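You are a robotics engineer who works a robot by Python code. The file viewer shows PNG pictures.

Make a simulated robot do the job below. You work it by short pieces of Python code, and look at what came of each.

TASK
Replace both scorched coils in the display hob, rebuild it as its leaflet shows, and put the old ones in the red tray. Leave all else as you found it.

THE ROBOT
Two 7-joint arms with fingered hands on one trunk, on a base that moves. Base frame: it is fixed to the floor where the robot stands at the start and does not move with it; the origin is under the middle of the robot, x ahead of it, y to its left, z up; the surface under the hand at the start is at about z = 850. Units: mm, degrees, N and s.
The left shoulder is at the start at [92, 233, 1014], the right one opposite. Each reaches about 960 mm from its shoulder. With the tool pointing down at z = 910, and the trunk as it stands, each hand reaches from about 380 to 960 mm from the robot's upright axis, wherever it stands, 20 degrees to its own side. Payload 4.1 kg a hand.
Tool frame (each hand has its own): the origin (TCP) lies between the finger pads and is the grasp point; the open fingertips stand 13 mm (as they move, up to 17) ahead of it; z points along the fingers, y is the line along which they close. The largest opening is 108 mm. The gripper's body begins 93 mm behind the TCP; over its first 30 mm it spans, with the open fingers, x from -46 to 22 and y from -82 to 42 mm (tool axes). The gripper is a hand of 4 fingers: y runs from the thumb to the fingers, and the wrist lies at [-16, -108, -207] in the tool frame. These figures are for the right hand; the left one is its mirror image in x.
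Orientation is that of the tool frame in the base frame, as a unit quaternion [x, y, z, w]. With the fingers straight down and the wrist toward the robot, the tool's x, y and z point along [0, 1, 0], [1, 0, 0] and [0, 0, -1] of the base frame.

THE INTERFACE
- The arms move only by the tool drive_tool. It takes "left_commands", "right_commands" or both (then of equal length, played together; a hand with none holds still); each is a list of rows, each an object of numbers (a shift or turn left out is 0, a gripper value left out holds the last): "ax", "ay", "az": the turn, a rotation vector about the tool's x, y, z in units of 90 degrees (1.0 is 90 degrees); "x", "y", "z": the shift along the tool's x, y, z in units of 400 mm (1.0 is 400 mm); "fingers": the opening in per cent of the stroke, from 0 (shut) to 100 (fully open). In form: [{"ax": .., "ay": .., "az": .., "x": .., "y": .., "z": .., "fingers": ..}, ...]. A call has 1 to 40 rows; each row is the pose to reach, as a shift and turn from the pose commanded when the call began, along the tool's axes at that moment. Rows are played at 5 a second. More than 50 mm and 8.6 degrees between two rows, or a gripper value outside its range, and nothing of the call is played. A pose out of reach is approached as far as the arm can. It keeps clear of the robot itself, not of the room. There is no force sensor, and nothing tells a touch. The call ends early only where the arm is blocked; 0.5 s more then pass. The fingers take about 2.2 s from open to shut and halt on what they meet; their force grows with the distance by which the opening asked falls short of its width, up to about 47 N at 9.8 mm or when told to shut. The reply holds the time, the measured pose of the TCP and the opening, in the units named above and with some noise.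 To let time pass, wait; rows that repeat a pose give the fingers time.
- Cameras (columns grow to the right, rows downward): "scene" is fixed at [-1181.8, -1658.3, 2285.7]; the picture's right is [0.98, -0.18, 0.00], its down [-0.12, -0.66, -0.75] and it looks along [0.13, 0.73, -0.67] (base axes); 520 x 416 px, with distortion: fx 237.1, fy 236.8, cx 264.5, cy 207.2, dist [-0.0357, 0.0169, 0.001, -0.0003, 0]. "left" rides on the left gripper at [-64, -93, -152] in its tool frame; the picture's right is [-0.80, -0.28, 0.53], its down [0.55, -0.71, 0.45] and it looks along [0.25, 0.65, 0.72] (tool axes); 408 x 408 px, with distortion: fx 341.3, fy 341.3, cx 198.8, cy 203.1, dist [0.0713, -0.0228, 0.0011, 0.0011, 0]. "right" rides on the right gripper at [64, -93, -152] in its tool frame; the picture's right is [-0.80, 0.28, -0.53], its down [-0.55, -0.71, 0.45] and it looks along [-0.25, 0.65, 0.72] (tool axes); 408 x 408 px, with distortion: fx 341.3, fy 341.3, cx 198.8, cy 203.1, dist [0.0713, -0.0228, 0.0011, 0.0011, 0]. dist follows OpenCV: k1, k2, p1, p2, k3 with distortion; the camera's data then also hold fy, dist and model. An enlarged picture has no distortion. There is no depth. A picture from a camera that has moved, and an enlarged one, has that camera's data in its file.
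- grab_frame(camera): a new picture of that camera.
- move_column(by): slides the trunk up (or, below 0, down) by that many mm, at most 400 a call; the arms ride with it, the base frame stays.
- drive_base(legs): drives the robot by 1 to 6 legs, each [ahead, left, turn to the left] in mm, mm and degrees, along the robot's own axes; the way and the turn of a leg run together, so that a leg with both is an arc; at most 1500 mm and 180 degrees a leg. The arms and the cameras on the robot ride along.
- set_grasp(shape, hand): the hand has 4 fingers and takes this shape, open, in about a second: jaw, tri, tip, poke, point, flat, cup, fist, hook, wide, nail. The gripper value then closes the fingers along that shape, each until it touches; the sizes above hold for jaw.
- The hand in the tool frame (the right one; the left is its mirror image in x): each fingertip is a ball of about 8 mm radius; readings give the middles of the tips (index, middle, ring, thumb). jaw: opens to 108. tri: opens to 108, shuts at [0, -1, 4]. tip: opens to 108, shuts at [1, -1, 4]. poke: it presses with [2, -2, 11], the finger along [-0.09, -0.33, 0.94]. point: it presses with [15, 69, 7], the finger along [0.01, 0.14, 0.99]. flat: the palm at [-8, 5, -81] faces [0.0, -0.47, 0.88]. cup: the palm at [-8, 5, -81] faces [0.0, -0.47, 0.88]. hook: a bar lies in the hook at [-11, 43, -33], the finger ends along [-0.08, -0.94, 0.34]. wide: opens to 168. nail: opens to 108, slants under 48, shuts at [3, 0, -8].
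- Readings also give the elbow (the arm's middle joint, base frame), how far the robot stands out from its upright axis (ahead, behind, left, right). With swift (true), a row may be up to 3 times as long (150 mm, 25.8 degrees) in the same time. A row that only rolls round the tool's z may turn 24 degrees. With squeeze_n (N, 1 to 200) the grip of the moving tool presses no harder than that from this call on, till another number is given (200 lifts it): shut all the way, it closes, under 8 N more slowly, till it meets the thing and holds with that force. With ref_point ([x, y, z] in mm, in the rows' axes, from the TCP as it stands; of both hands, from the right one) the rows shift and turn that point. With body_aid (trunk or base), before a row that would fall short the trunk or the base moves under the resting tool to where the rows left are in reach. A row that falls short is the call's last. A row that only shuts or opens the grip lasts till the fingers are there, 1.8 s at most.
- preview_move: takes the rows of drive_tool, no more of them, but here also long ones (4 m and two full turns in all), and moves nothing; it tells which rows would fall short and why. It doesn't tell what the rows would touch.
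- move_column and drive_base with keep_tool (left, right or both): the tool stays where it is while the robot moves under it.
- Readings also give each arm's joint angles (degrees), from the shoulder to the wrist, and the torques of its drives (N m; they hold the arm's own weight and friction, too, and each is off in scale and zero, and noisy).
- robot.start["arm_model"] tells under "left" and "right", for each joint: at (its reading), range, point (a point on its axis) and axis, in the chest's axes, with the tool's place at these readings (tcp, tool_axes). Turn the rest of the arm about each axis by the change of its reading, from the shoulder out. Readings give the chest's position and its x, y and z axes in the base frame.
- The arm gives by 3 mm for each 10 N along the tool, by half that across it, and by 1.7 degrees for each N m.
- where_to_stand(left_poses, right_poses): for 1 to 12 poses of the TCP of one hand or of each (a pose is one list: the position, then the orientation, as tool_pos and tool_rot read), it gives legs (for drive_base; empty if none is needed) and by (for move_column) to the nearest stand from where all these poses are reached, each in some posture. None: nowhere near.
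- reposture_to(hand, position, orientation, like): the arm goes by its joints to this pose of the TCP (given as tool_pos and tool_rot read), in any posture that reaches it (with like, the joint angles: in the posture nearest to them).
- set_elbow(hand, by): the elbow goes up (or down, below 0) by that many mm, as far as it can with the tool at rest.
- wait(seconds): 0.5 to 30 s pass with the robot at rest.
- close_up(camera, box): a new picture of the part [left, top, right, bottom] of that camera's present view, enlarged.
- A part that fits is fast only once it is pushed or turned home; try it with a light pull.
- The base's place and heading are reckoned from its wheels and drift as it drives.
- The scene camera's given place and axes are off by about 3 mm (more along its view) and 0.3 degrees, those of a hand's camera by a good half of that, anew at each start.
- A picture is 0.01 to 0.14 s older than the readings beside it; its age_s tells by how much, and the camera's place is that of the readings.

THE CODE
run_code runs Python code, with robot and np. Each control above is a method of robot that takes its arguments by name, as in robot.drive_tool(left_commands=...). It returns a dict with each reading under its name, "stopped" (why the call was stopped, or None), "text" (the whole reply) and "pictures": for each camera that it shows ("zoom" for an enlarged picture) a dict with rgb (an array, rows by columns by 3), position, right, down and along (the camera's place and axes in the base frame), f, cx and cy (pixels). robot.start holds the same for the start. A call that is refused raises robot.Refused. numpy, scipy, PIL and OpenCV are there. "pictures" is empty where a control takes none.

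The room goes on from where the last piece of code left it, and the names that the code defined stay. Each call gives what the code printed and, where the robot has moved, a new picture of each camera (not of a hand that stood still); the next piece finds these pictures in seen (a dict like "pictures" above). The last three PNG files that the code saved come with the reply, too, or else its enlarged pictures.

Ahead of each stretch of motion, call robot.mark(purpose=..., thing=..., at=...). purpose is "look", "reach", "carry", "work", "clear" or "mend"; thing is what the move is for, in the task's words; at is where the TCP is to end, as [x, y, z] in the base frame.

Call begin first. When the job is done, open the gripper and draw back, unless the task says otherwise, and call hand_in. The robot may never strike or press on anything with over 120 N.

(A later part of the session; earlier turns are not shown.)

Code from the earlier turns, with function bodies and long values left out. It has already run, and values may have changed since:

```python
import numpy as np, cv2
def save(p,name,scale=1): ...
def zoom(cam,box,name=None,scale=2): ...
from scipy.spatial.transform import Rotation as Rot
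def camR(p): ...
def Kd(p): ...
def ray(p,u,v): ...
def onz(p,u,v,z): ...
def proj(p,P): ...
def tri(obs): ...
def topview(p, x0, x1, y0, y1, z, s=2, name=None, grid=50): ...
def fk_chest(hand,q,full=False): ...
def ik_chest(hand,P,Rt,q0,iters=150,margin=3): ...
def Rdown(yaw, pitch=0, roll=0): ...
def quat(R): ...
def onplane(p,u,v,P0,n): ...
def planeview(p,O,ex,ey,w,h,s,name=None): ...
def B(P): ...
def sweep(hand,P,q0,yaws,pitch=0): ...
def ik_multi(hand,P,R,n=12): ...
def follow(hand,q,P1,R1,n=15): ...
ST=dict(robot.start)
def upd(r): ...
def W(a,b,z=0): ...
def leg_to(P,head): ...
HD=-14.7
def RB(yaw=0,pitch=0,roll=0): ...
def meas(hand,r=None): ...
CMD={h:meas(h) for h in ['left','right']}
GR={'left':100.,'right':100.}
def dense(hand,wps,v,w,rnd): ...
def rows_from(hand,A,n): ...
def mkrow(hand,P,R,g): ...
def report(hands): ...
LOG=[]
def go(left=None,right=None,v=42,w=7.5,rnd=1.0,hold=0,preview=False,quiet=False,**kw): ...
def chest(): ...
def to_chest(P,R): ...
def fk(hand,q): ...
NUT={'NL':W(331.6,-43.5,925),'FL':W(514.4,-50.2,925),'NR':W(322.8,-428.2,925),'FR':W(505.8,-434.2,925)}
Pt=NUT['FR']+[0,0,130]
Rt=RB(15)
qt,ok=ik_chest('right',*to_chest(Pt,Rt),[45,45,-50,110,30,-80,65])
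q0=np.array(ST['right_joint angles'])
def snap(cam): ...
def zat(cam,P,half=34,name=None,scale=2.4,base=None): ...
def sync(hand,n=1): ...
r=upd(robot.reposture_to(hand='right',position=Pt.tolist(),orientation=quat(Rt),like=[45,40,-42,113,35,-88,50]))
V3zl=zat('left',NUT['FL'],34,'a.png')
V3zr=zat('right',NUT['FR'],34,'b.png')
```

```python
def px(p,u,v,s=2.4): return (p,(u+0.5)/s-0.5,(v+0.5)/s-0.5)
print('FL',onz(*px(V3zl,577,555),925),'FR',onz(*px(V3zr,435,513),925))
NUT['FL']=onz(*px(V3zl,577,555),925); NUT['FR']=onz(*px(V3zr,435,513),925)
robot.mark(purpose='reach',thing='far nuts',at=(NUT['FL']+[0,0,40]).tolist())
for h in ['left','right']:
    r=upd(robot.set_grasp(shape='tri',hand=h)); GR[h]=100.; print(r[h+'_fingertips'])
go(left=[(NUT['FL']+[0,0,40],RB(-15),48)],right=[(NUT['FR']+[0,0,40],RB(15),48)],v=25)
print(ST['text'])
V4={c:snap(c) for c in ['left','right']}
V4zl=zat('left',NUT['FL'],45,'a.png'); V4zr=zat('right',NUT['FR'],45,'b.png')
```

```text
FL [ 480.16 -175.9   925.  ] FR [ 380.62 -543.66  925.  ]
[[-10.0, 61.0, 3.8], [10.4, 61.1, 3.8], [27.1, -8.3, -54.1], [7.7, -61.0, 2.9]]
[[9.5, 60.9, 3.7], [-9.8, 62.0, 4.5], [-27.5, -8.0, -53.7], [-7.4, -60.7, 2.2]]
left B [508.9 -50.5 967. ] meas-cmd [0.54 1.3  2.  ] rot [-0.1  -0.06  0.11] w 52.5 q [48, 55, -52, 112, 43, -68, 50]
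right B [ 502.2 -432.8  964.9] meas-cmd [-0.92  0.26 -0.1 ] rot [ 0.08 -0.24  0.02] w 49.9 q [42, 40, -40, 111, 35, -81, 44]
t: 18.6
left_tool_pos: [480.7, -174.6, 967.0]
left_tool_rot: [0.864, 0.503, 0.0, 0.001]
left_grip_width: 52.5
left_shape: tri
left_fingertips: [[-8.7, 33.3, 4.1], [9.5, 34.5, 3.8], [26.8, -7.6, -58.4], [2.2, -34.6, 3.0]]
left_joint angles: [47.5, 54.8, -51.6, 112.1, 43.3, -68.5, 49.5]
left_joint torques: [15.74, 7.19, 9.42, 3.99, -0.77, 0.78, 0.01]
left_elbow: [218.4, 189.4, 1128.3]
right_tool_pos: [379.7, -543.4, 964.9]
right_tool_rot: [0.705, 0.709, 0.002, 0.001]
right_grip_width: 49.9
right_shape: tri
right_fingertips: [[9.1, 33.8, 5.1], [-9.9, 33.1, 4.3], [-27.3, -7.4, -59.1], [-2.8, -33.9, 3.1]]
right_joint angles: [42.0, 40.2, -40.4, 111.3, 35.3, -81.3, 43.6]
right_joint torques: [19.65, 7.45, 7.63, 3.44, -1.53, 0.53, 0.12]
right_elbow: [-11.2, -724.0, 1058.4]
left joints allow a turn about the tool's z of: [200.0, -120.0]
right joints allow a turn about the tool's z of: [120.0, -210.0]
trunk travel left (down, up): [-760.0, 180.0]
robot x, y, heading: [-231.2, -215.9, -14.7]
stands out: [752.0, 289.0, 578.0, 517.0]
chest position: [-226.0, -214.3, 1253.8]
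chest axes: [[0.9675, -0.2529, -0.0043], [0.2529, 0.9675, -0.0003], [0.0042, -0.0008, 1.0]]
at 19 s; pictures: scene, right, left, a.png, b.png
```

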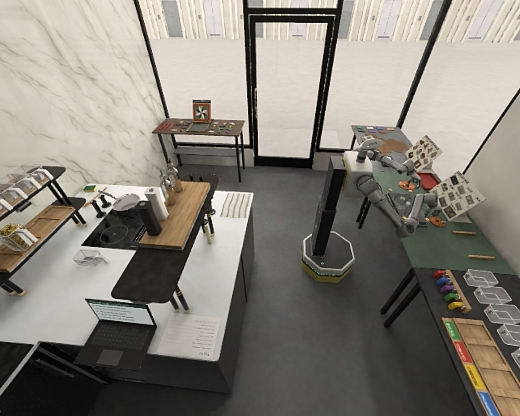

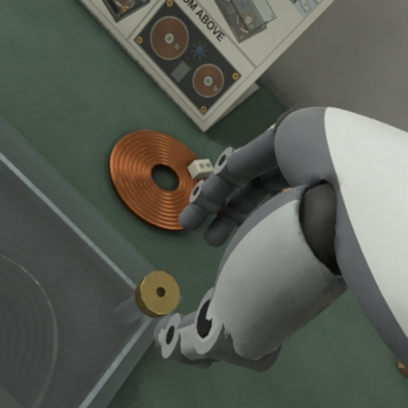

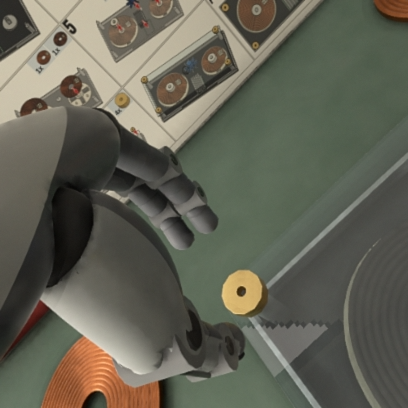

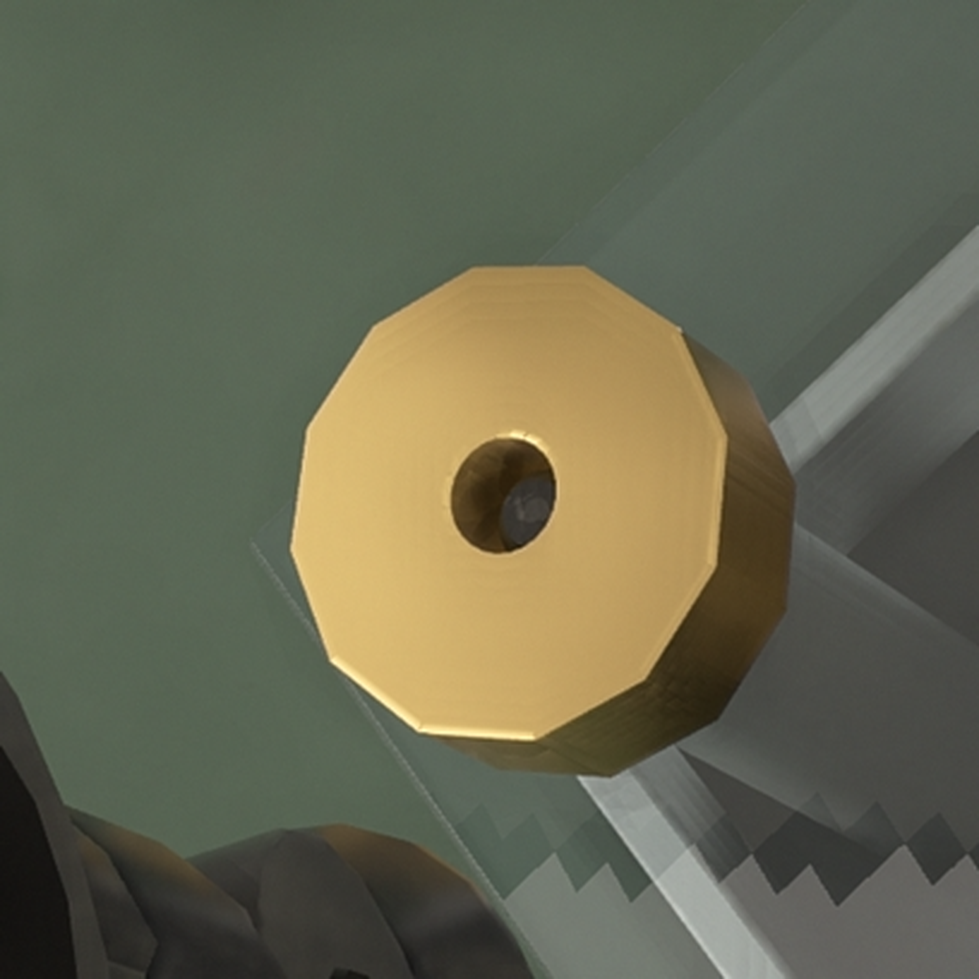

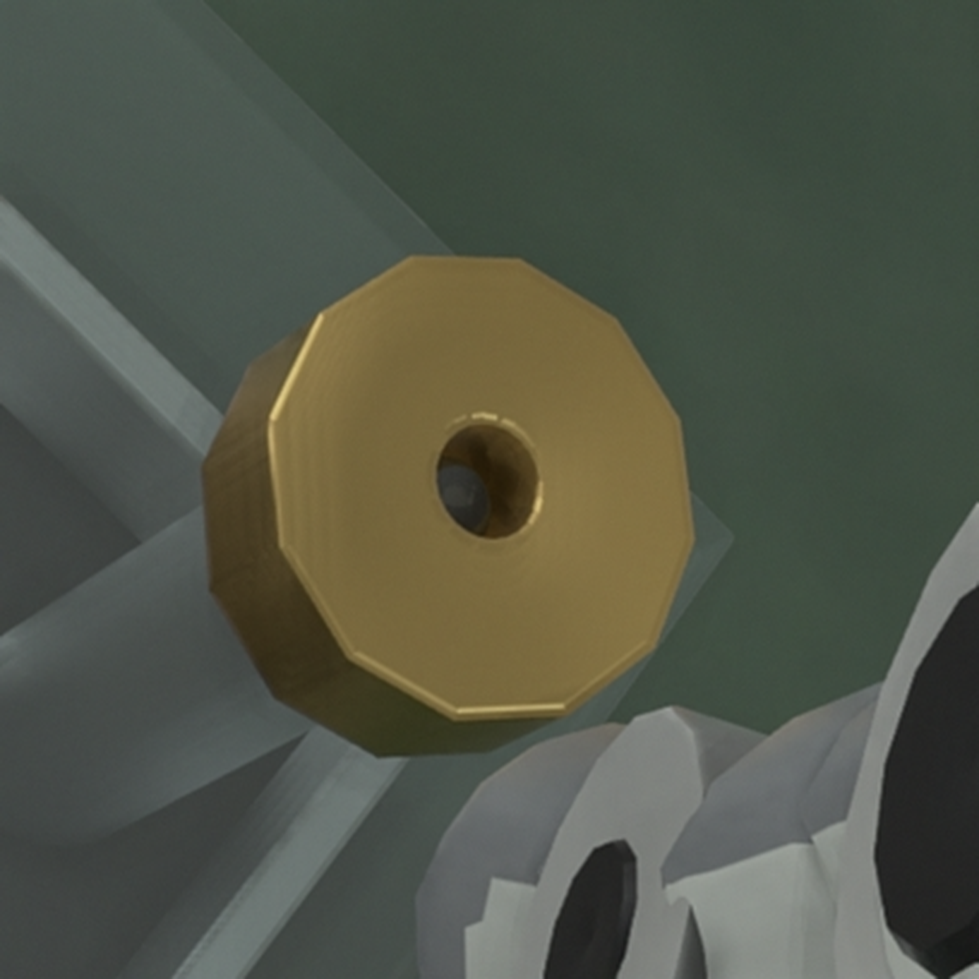

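```python
from scipy.optimize import least_squares
r=robot.grab_frame(camera='right'); print(r.keys()); print(r['text'])
for i in range(6):
    r=robot.grab_frame(camera='right'); p=r['pictures']['right']; print(p['position'],p['along'].round(4).tolist(),r.get('right_tool_pos'),r.get('t'))
def fit_nut(views):
    # views: (p, top vertices clockwise in the picture, {index: bottom vertex})
    def res(x):
        out=[]
        for p,top,bot in views:
            for d,h in ((dict(enumerate(top)),0),(bot,x[5])):
                for i,uv in d.items():
                    if uv is None: continue
                    a=x[4]-np.radians(30*i)
                    out+=list(proj(p,[x[0]+x[3]*np.cos(a),x[1]+x[3]*np.sin(a),x[2]-h])[0]-np.array(px(p,*uv)[1:]))
        return np.array(out)
    p,top,_=views[0]; T=np.array([onz(*px(p,*uv),925) for uv in top]); c=T.mean(0); d=T[0]-c
    s=least_squares(res,[c[0],c[1],925,14,np.arctan2(d[1],d[0]),10]); return s.x,np.sqrt(np.mean(s.fun**2))
tl3=[(523,302),(649,310),(764,386),(826,504),(822,644),(752,765),(632,822),(499,807),(392,724),(336,600),(344,470),(413,362)]
tl4=[(473,266),(585,266),(682,328),(727,435),(716,563),(647,683),(537,740),(417,734),(330,661),(291,549),(306,430),(372,326)]
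print(fit_nut([(V3zl,tl3,{3:(877,543),4:(874,676),5:(806,792),6:(691,849)}),(V4zl,tl4,{3:(796,487),4:(785,611),5:(718,720),6:(611,777)})]))
tr3=[(366,271),(489,267),(596,326),(660,435),(666,566),(611,685),(503,762),(377,772),(263,712),(196,596),(193,461),(258,340)]
tr4=[(413,256),(519,259),(616,317),(680,416),(694,539),(655,651),(567,716),(455,721),(352,660),(280,548),(269,420),(320,315)]
print(fit_nut([(V3zr,tr3,{7:(325,800),8:(207,741),9:(143,629),10:(142,498)}),(V4zr,tr4,{7:(377,757),8:(274,698),9:(210,588),10:(202,467)})]))
```

```text
dict_keys(['stopped', 'text', 'taken', 'pictures'])
taken
[ 286.2 -478.8 1117.8] [0.6518, -0.2443, -0.718] None None
[ 286.2 -478.8 1117.8] [0.6518, -0.2443, -0.718] None None
[ 286.2 -478.8 1117.8] [0.6518, -0.2443, -0.718] None None
[ 286.2 -478.8 1117.8] [0.6518, -0.2443, -0.718] None None
[ 286.2 -478.8 1117.8] [0.6518, -0.2443, -0.718] None None
[ 286.2 -478.8 1117.8] [0.6518, -0.2443, -0.718] None None
(array([ 481.48, -176.01,  921.67,   14.21,   -0.79,    9.99]), np.float64(1.2954371487030156))
(array([ 380.72, -543.43,  925.06,   13.86,    0.78,    9.69]), np.float64(1.5177511003460977))
at 19 s; pictures: none, as the robot has not moved
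```

```python
def fit_poly(p,top,R=14.,n=12,z0=924,fixz=None):
    def res(x):
        out=[]
        for i,uv in enumerate(top):
            if uv is None: continue
            a=x[3]-2*np.pi/n*i
            out+=list(proj(p,[x[0]+R*np.cos(a),x[1]+R*np.sin(a),x[2] if fixz is None else fixz])[0]-np.array(px(p,*uv)[1:]))
        return np.array(out)
    T=np.array([onz(*px(p,*uv),z0) for uv in top if uv is not None]); c=T.mean(0); d=T[0]-c
    s=least_squares(res,[c[0],c[1],z0,np.arctan2(d[1],d[0])]); return s.x,round(float(np.sqrt(np.mean(s.fun**2))),2)
for p,t in [(V3zl,tl3),(V4zl,tl4),(V3zr,tr3),(V4zr,tr4)]: print(fit_poly(p,t),fit_poly(p,t,fixz=924))
def off(h): return CMD[h][0]-meas(h)[0]
NUT['FL']=np.r_[fit_poly(V4zl,tl4,fixz=924)[0][:2],924]; NUT['FR']=np.r_[fit_poly(V4zr,tr4,fixz=924)[0][:2],924]
gl=NUT['FL']+[0,0,3.5]+RB(-15)@[0,0.5,0]; gr=NUT['FR']+[0,0,3.5]+RB(15)@[0,0.5,0]
robot.mark(purpose='reach',thing='far nuts',at=gl.tolist())
go(left=[(gl+off('left'),None,38)],right=[(gr+off('right'),None,38)],v=12)
for h in ['left','right']: print(ST[h+'_fingertips'],ST[h+'_joint torques'])
V5zl=zat('left',NUT['FL'],60,'a.png'); V5zr=zat('right',NUT['FR'],60,'b.png')
```

```text
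(array([ 479.69, -175.91,  926.37,   -0.79]), 0.57) (array([ 480.58, -175.85,  924.  ,   -0.79]), 0.85)
(array([ 479.66, -176.37,  924.84,   -0.79]), 0.69) (array([ 480.14, -176.34,  924.  ,   -0.79]), 0.75)
(array([ 381.09, -543.97,  923.52,    0.78]), 0.37) (array([ 380.93, -543.87, -213.84,    0.78]), 0.39)
(array([ 382.17, -544.12,  922.4 ,    0.78]), 0.62) (array([ 381.39, -543.59,  923.99,    0.78]), 0.83)
left B [508.6 -53.1 926.2] meas-cmd [-0.34  0.78  0.7 ] rot [-0.2  -0.12  0.11] w 41.0 q [44, 53, -53, 110, 39, -66, 49]
right B [ 505.4 -432.6  928.7] meas-cmd [ 0.09 -0.15  1.1 ] rot [ 0.16  0.   -0.06] w 40.1 q [40, 39, -42, 108, 32, -77, 43]
[[-8.9, 28.8, 4.0], [9.1, 27.8, 4.6], [27.1, -8.5, -59.5], [1.7, -29.2, 2.6]] [15.58, 6.7, 9.73, 3.97, -0.97, 0.91, 0.13]
[[10.0, 28.2, 4.5], [-10.7, 28.6, 4.1], [-27.2, -8.5, -60.0], [-2.3, -27.9, 3.3]] [19.37, 7.18, 7.81, 4.05, -1.5, 0.53, 0.16]
at 20 s; pictures: scene, right, left, a.png, b.png
```

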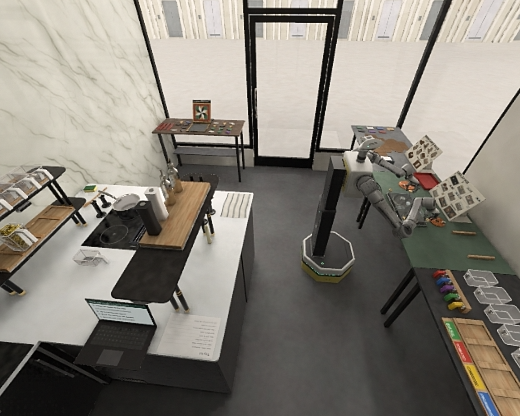

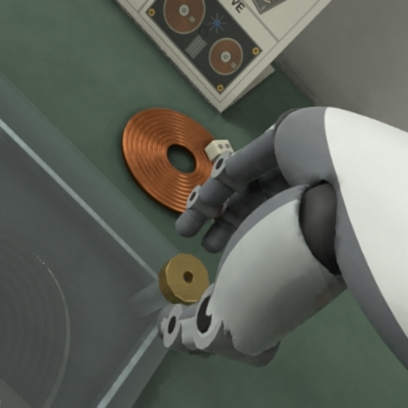

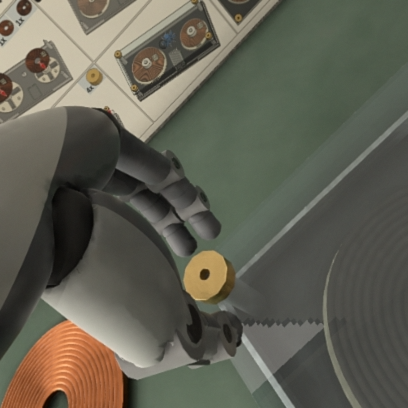

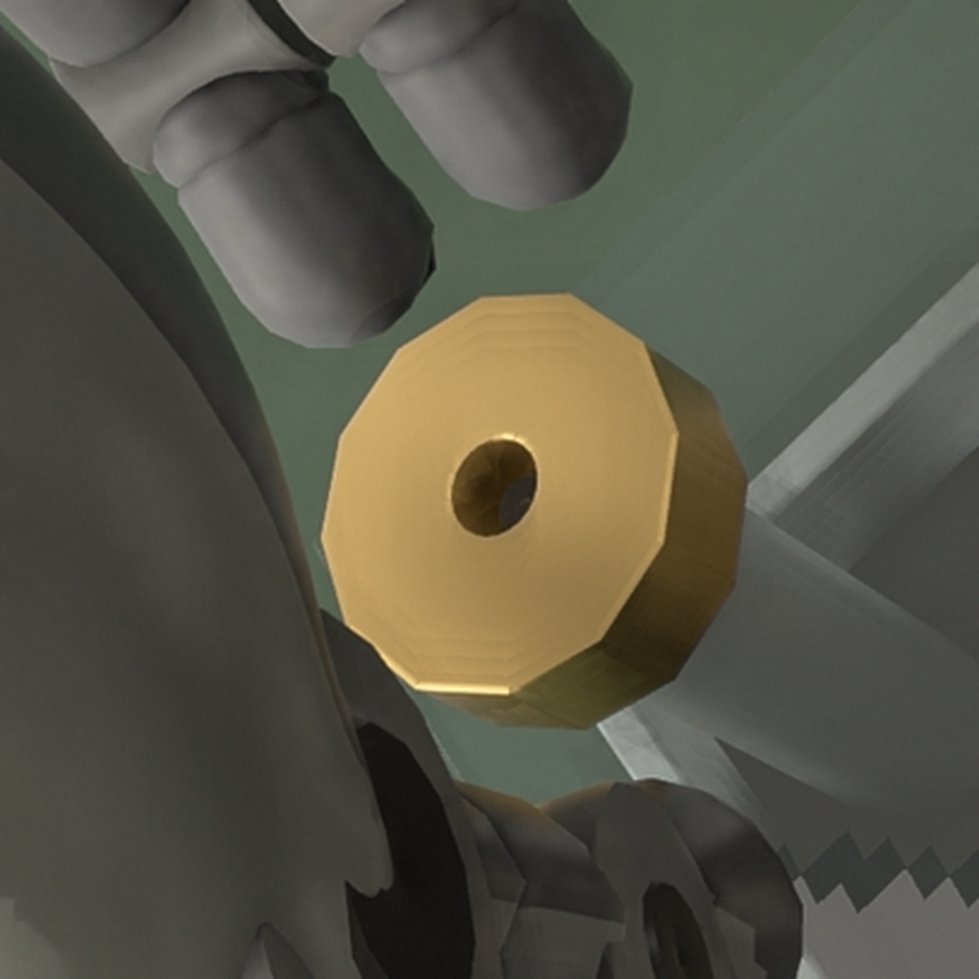

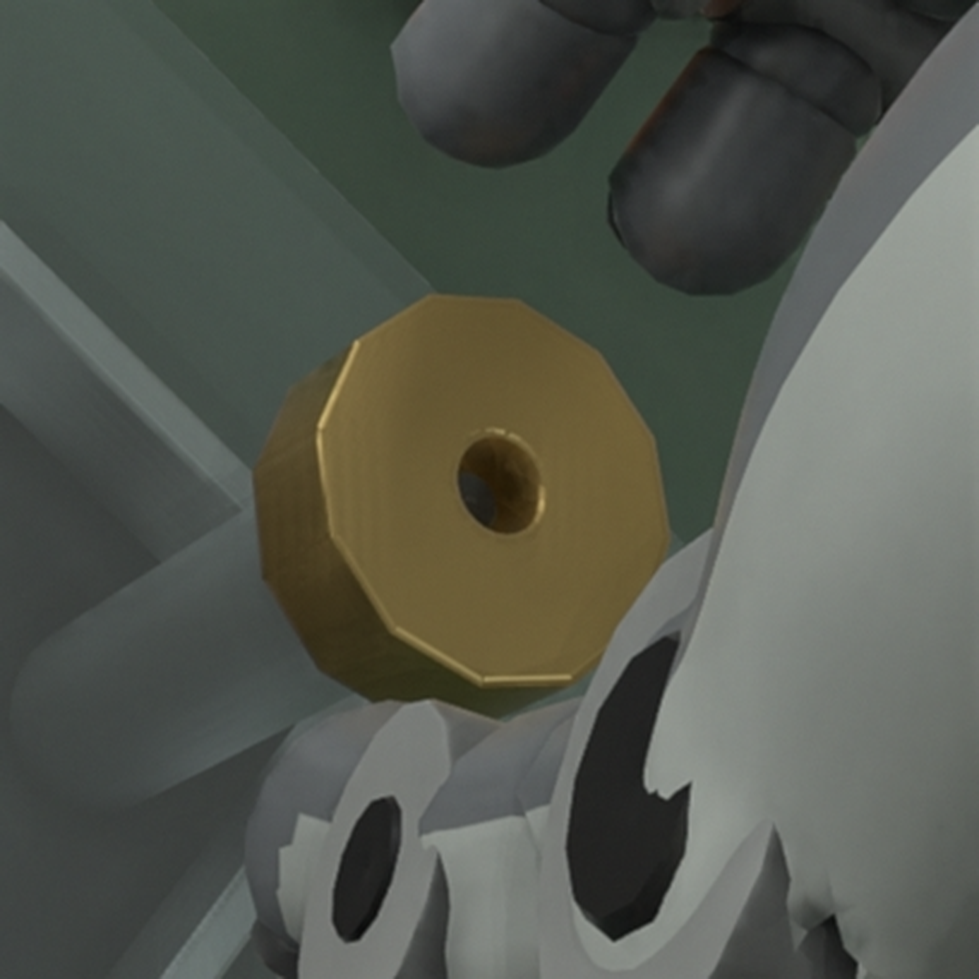

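```python
def intool(h,P):
    Pm,Rm=meas(h); return Rm.T@(np.array(P)-Pm)
def fromtool(h,p):
    Pm,Rm=meas(h); return Pm+Rm@np.array(p,float)
tl5=[(477,296),(570,293),(647,344),(678,435),(665,543),(602,641),(509,694),(415,692),(346,625),(321,539),(340,438),(398,349)]
tr5=[(430,294),(519,299),(598,352),(654,436),(669,537),None,(574,685),(482,687),(392,635),(329,536),(317,429),(354,340)]
for h,p,t in [('left',V5zl,tl5),('right',V5zr,tr5)]:
    x,e=fit_poly(p,t); print(h,x,e,intool(h,x[:3]))
    print(' cam in tool',intool(h,p['position']))
    for tip in ST[h+'_fingertips']:
        P=fromtool(h,tip); d=(P-p['position'])@p['along']
        print('  ',tip,(proj(p,P)[0]+0.5)*2.4,8*p['f']/d*2.4)
```

```text
left [ 479.14 -177.08  925.31   -0.79] 0.82 [-0.26 -0.5   0.89]
 cam in tool [ -65.55  -92.72 -151.89]
   [-8.9, 28.8, 4.0] [493.29 106.19] 108.91483766096492
   [9.1, 27.8, 4.6] [309.07 247.03] 106.68462817775855
   [27.1, -8.5, -59.5] [-492.67  536.52] 154.88235350199832
   [1.7, -29.2, 2.6] [623.29 910.92] 132.0208459912291
right [ 383.08 -544.61  922.9     0.79] 0.45 [-0.63  0.18  5.8 ]
 cam in tool [  64.52  -92.83 -152.12]
   [10.0, 28.2, 4.5] [509.27  85.37] 109.11911516234008
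   [-10.7, 28.6, 4.1] [734.85 226.21] 106.45495983402866
   [-27.2, -8.5, -60.0] [1517.    511.57] 155.35191567437877
   [-2.3, -27.9, 3.3] [402.85 875.59] 131.0492430244602
at 20 s; pictures: none, as the robot has not moved
```

```python
def rel(h,d,tool=False):
    P,R=CMD[h]; return P+(R@np.array(d,float) if tool else np.array(d,float))
def grip(n=None,hold=0,**gs):
    args={}
    for h,g in gs.items(): args[h+'_commands']=[mkrow(h,*CMD[h],g)]*(1+hold); GR[h]=float(g)
    if n: args['squeeze_n']=n
    r=upd(robot.drive_tool(**args)); report(gs.keys())
    for h in gs: print('  tips',ST[h+'_fingertips'])
    return r
go(left=[(rel('left',[0,0,-0.5]),None)],right=[(rel('right',[-0.6,0,4.0],True),None)],v=8,rnd=0)
for h in ['left','right']: print(ST[h+'_fingertips'],ST[h+'_joint torques'])
grip(n=10,left=0,right=0,hold=1)
V6zl=zat('left',NUT['FL'],60,'a.png'); V6zr=zat('right',NUT['FR'],60,'b.png')
```

```text
left B [508.7 -53.1 926.3] meas-cmd [-0.24  0.78  1.3 ] rot [-0.2  -0.12  0.11] w 41.0 q [44, 53, -53, 110, 39, -66, 49]
right B [ 505.1 -433.5  923.2] meas-cmd [-0.41 -0.35 -0.4 ] rot [ 0.16  0.   -0.06] w 40.7 q [39, 39, -42, 108, 32, -77, 42]
[[-8.9, 28.8, 4.0], [9.1, 27.8, 4.6], [27.1, -8.5, -59.5], [1.7, -29.2, 2.6]] [15.61, 6.6, 9.27, 4.39, -0.9, 0.86, -0.01]
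[[10.0, 28.2, 4.5], [-10.7, 28.6, 4.1], [-27.2, -8.5, -60.0], [-2.3, -27.9, 3.3]] [18.5, 7.16, 8.06, 4.22, -1.55, 0.62, 0.1]
left B [508.6 -53.  925.7] meas-cmd [-0.34  0.88  0.7 ] rot [-0.2  -0.12  0.11] w 21.4 q [44, 53, -53, 110, 39, -65, 49]
right B [ 505.2 -433.8  923.5] meas-cmd [-0.41 -0.65 -0.1 ] rot [ 0.16  0.   -0.06] w 19.2 q [39, 39, -42, 108, 32, -77, 42]
  tips [[-9.4, 18.4, 4.5], [11.0, 21.7, 4.4], [26.8, -6.3, -67.2], [0.2, -17.2, 3.4]]
  tips [[10.1, 14.5, 4.2], [-9.5, 16.2, 4.2], [-27.6, -7.8, -66.5], [-1.3, -21.0, 3.1]]
at 23 s; pictures: scene, right, left, a.png, b.png
```

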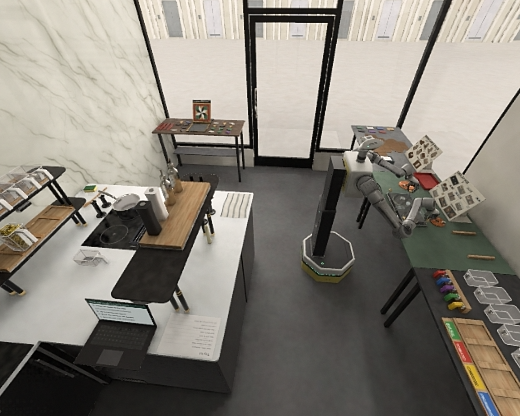

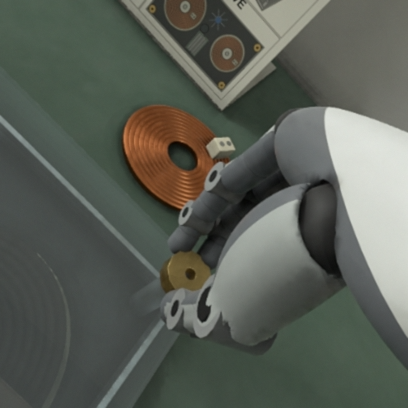

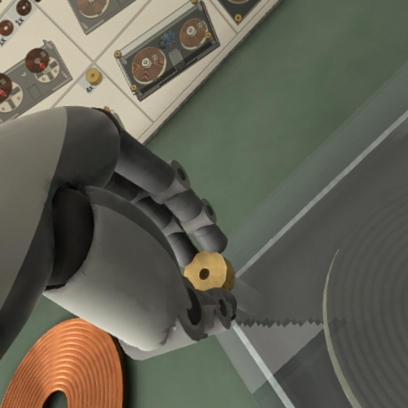

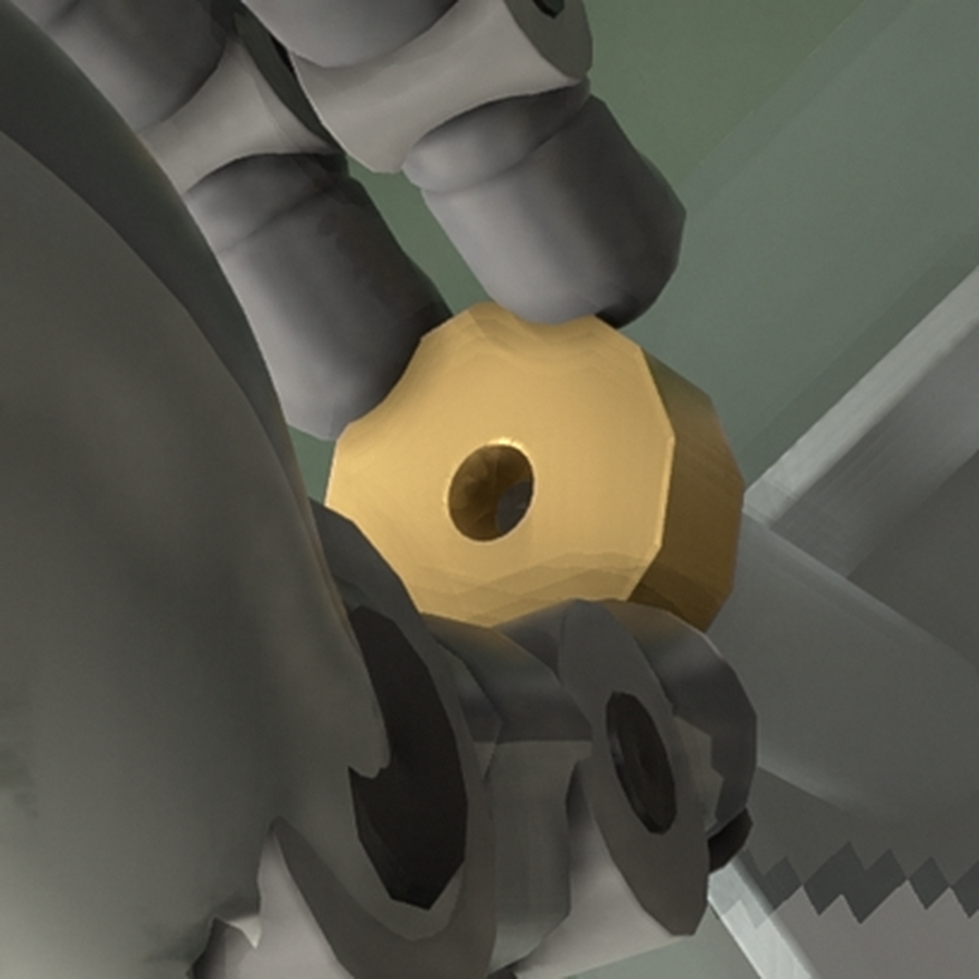

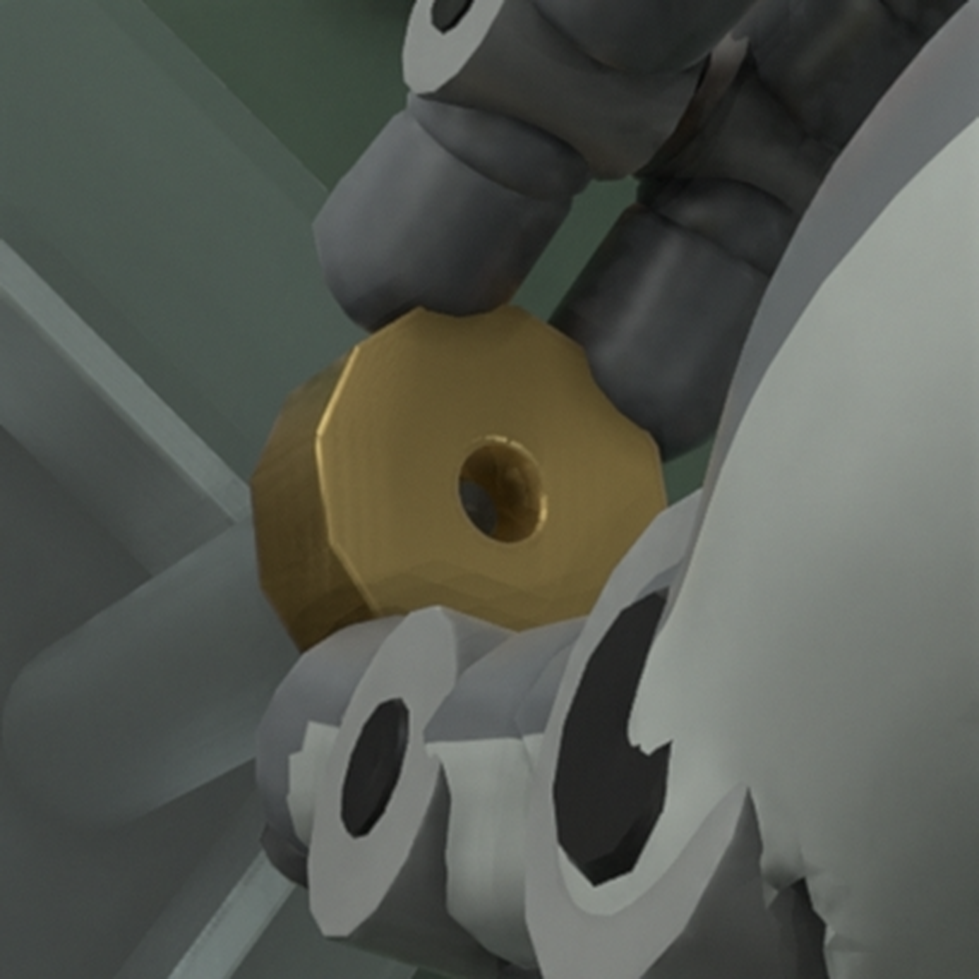

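```python
GP={'FL':CMD['left'],'FR':CMD['right']}
robot.mark(purpose='work',thing='far nuts',at=rel('left',[0,0,4]).tolist())
go(left=[(rel('left',[0,0,4]),None)],right=[(rel('right',[0,0,4]),None)],v=2,rnd=0)
for h in ['left','right']: print(ST[h+'_fingertips'],ST[h+'_joint torques'])
V7zl=zat('left',NUT['FL'],60,'a.png'); V7zr=zat('right',NUT['FR'],60,'b.png')
```

```text
left B [510.4 -51.9 931.7] meas-cmd [1.76 1.48 2.7 ] rot [-0.14 -0.21  0.11] w 21.1 q [45, 53, -53, 110, 40, -66, 49]
right B [ 504.4 -433.9  924.8] meas-cmd [-1.21 -0.55 -2.8 ] rot [ 0.16  0.   -0.06] w 18.3 q [39, 39, -42, 108, 32, -77, 43]
[[-8.7, 14.1, 2.8], [10.1, 18.5, 3.0], [27.1, -3.6, -71.7], [-1.1, -10.1, 0.7]] [15.27, 5.94, 8.79, 4.17, -0.57, 0.52, -0.07]
[[10.1, 14.5, 4.2], [-10.4, 15.8, 4.1], [-26.8, -4.2, -71.0], [-1.3, -21.0, 3.1]] [22.54, 7.62, 10.29, 5.08, -2.45, 1.33, 0.1]
at 24 s; pictures: scene, left, a.png, b.png
```

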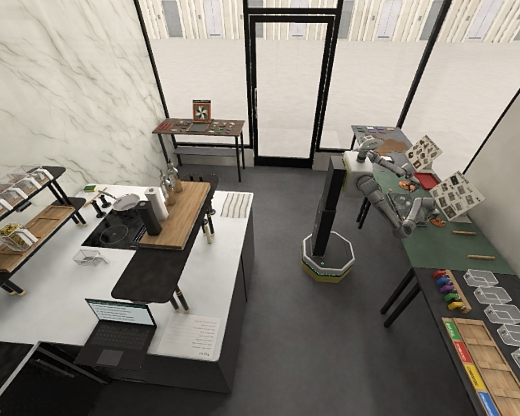

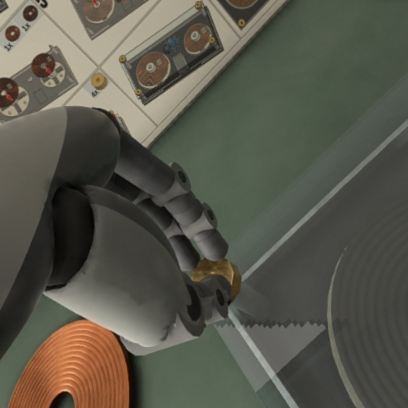

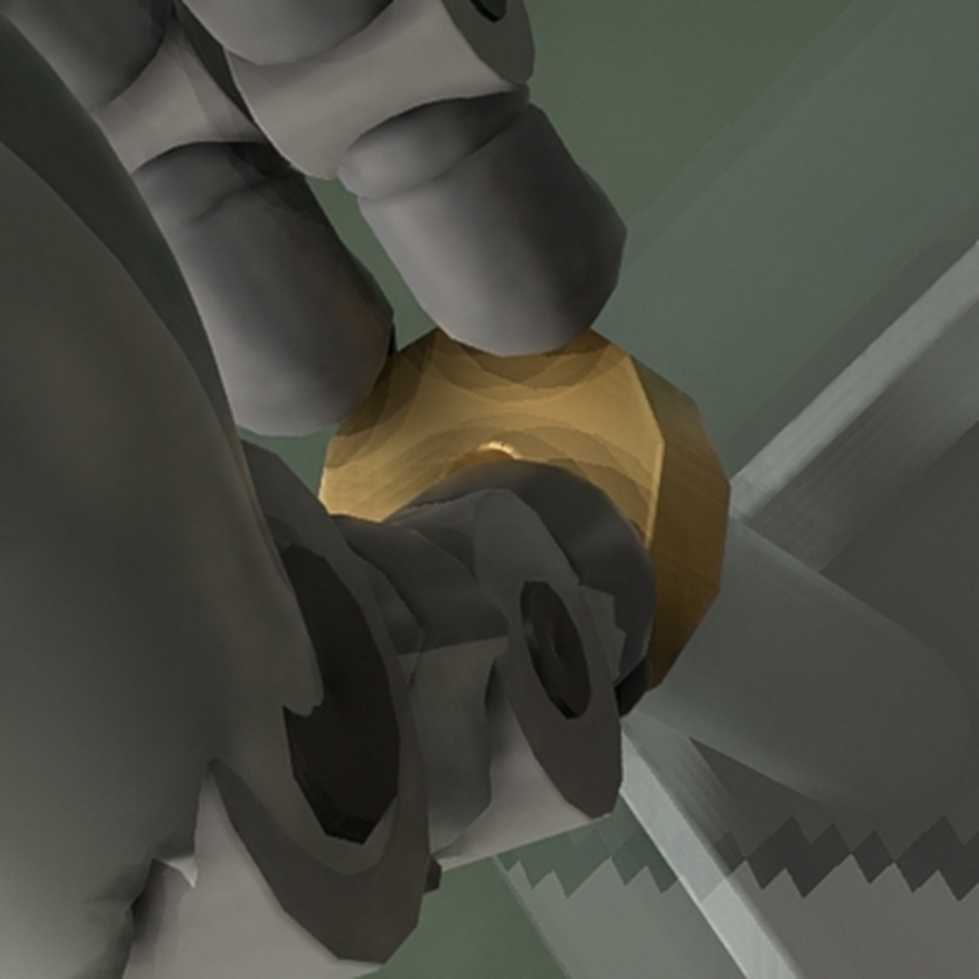

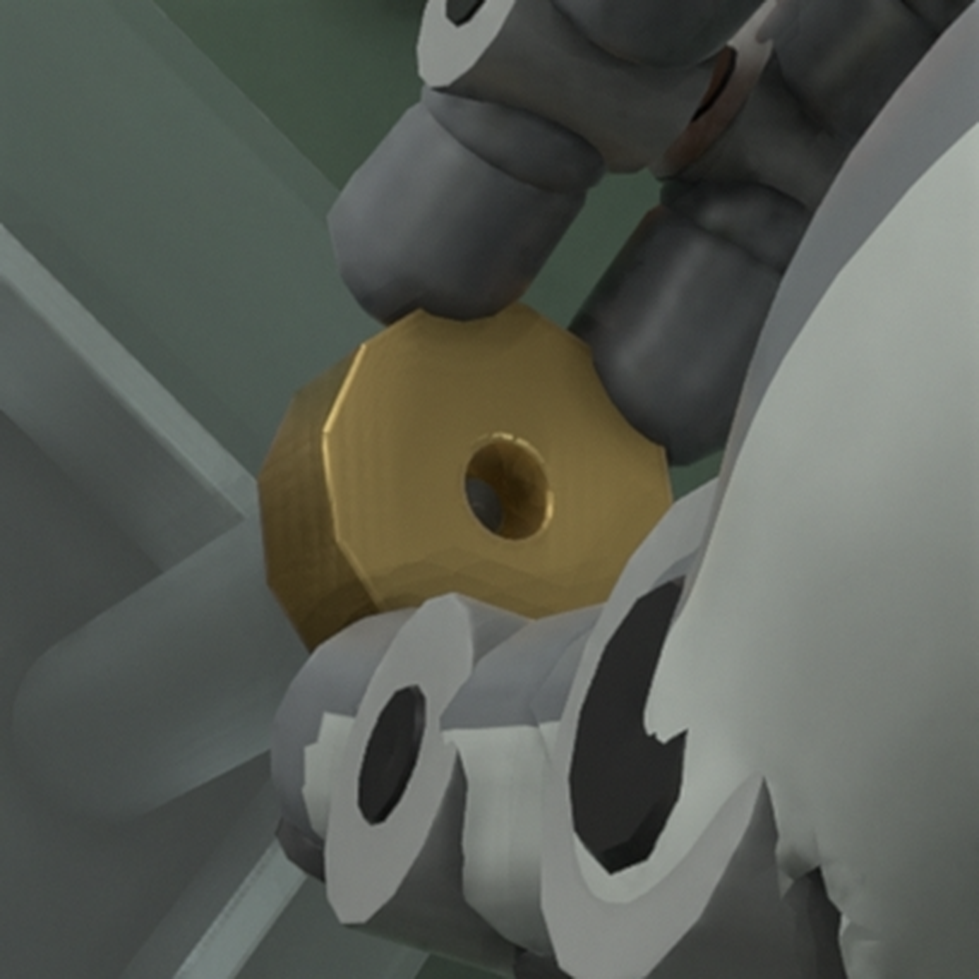

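```python
def Rz(a): return Rot.from_euler('z',a,degrees=True).as_matrix()
def turn_pose(pose,piv_tool,ang,dz=0):
    P,R=pose; c=P+R@np.array(piv_tool,float); R1=Rz(ang)@R
    return c-R1@np.array(piv_tool,float)+[0,0,dz],R1
robot.mark(purpose='mend',thing='far left nut',at=GP['FL'][0].tolist())
Pl=GP['FL'][0]+GP['FL'][1]@[2.5,2.3,2.4]
go(left=[(rel('left',[0,0,2]),None,38),(Pl+[0,0,5],None,38),(Pl,None,38)],v=6,rnd=0.5)
GP['FL']=CMD['left']
robot.mark(purpose='work',thing='far right nut',at=GP['FR'][0].tolist())
go(right=[(GP['FR'][0]+[0,0,0.7],None)]+[turn_pose(GP['FR'],[-1.3,-1.5,0],a,0.7) for a in (15,30,45)],v=4,rnd=0.5)
for h in ['left','right']: print(ST[h+'_fingertips'],ST[h+'_joint torques'])
V8zl=zat('left',NUT['FL'],60,'a.png'); V8zr=zat('right',NUT['FR'],60,'b.png')
```

```text
left B [511.7 -51.7 923.9] meas-cmd [-0.18  0.35  1.3 ] rot [-0.1  -0.06  0.11] w 40.6 q [44, 52, -53, 109, 39, -65, 49]
right B [ 503.1 -433.2  924.7] meas-cmd [-0.95 -0.23  0.4 ] rot [ 0.17 -0.19  0.03] w 18.8 q [46, 46, -43, 100, 71, -64, -10]
[[-8.7, 27.8, 4.2], [9.7, 28.3, 3.9], [27.4, -7.3, -59.0], [2.2, -29.4, 2.6]] [15.47, 7.53, 8.56, 3.93, -0.89, 0.96, 0.06]
[[10.1, 14.5, 4.2], [-10.4, 15.8, 4.1], [-26.8, -4.2, -71.0], [-1.0, -20.5, 3.5]] [20.38, 8.5, 9.11, 3.23, -0.91, 0.71, 0.08]
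at 28 s; pictures: scene, right, left, a.png, b.png
```

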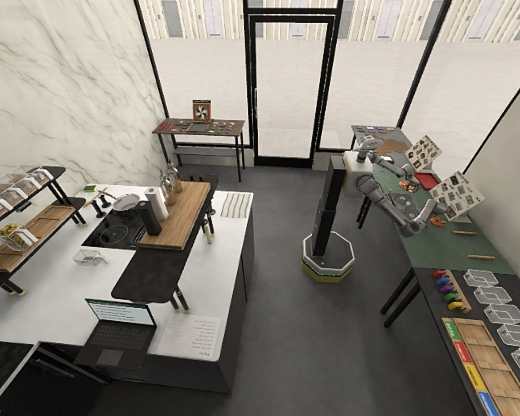

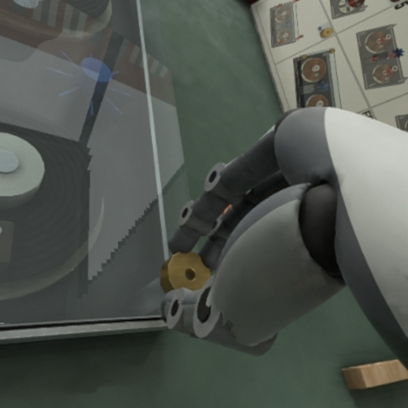

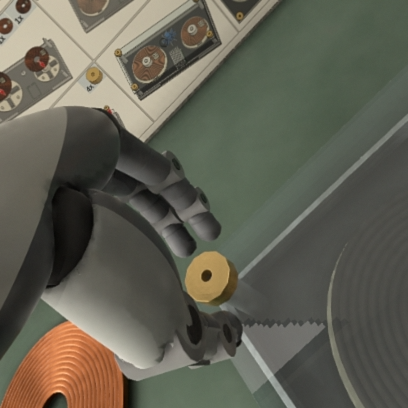

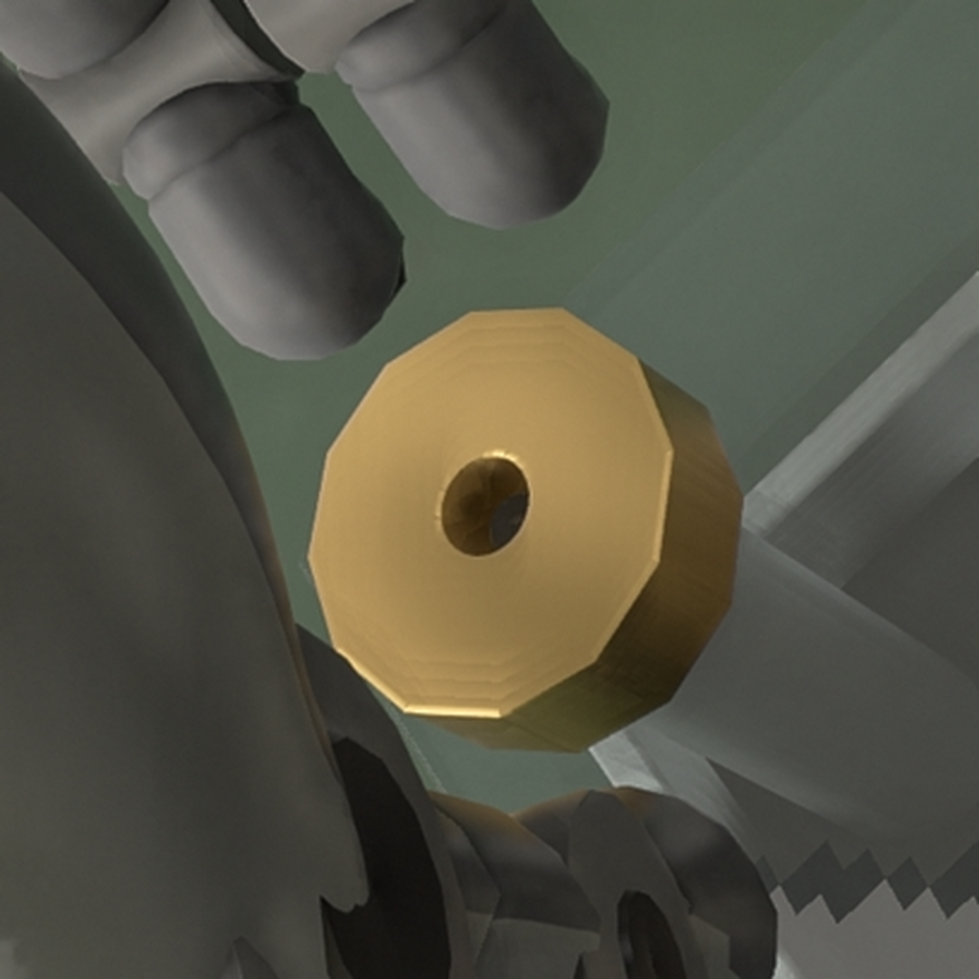

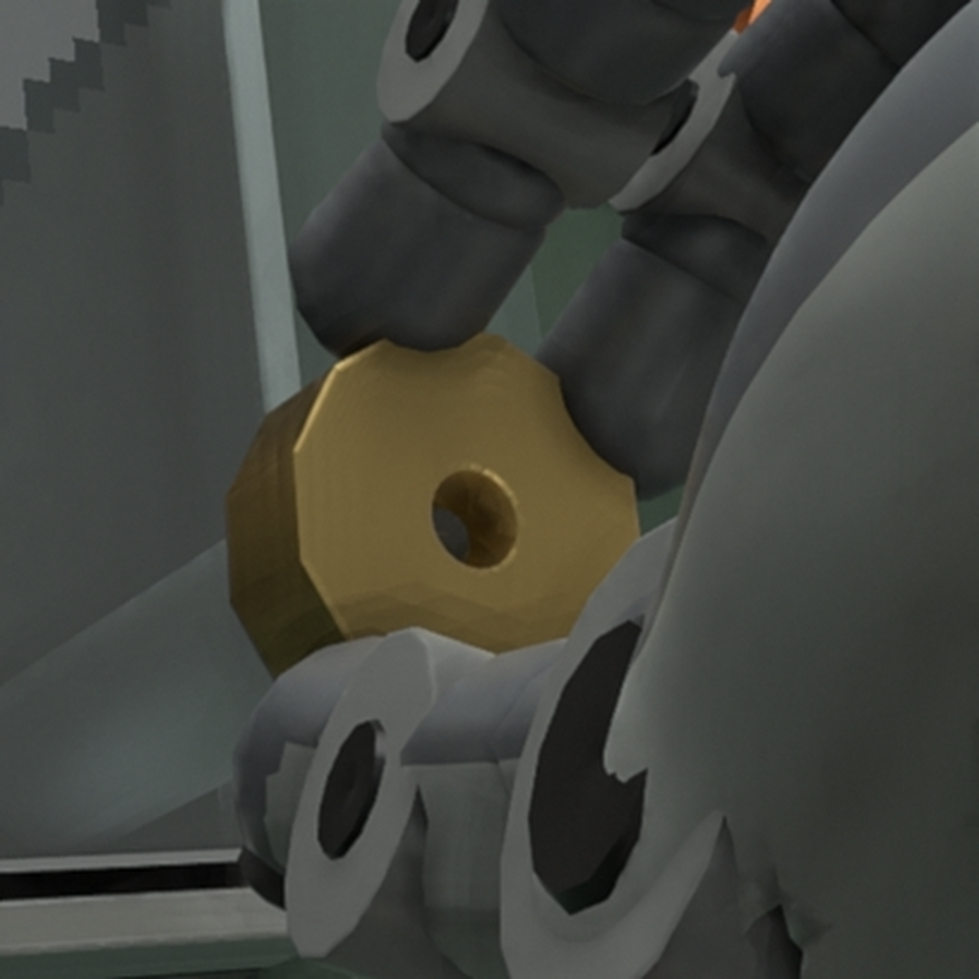

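```python
piv=[-1.3,-1.5,0]
wp=[turn_pose(GP['FR'],piv,a,dz) for a,dz in ((60,1.5),(75,2),(90,2),(105,2),(120,2))]
go(right=wp,v=4,rnd=0.5,preview=True)
go(right=wp,v=4,rnd=0.5)
print(ST['right_fingertips'],ST['right_joint torques'])
V9zr=zat('right',NUT['FR'],60,'b.png'); V9r=zoom('right',[0,0,408,408],'a.png',2.4)
```

```text
12 rows; every row is in reach
right fingertips at the last pose, as now bent (base frame): [[364.0, -538.0, 922.0], [380.0, -527.0, 922.0], [405.0, -535.0, 997.0], [390.0, -562.0, 923.0]]
right B [ 502.  -434.4  923.9] meas-cmd [-0.24  0.22 -1.7 ] rot [0.   0.   0.08] w 19.3 q [65, 33, -48, 62, 103, -101, -95]
[[10.1, 14.5, 4.2], [-9.3, 14.3, 4.5], [-26.8, -4.2, -71.0], [-1.2, -21.1, 2.5]] [25.46, 8.77, 5.97, 2.1, -0.31, -0.31, 0.11]
at 31 s; pictures: scene, right, b.png, a.png
```

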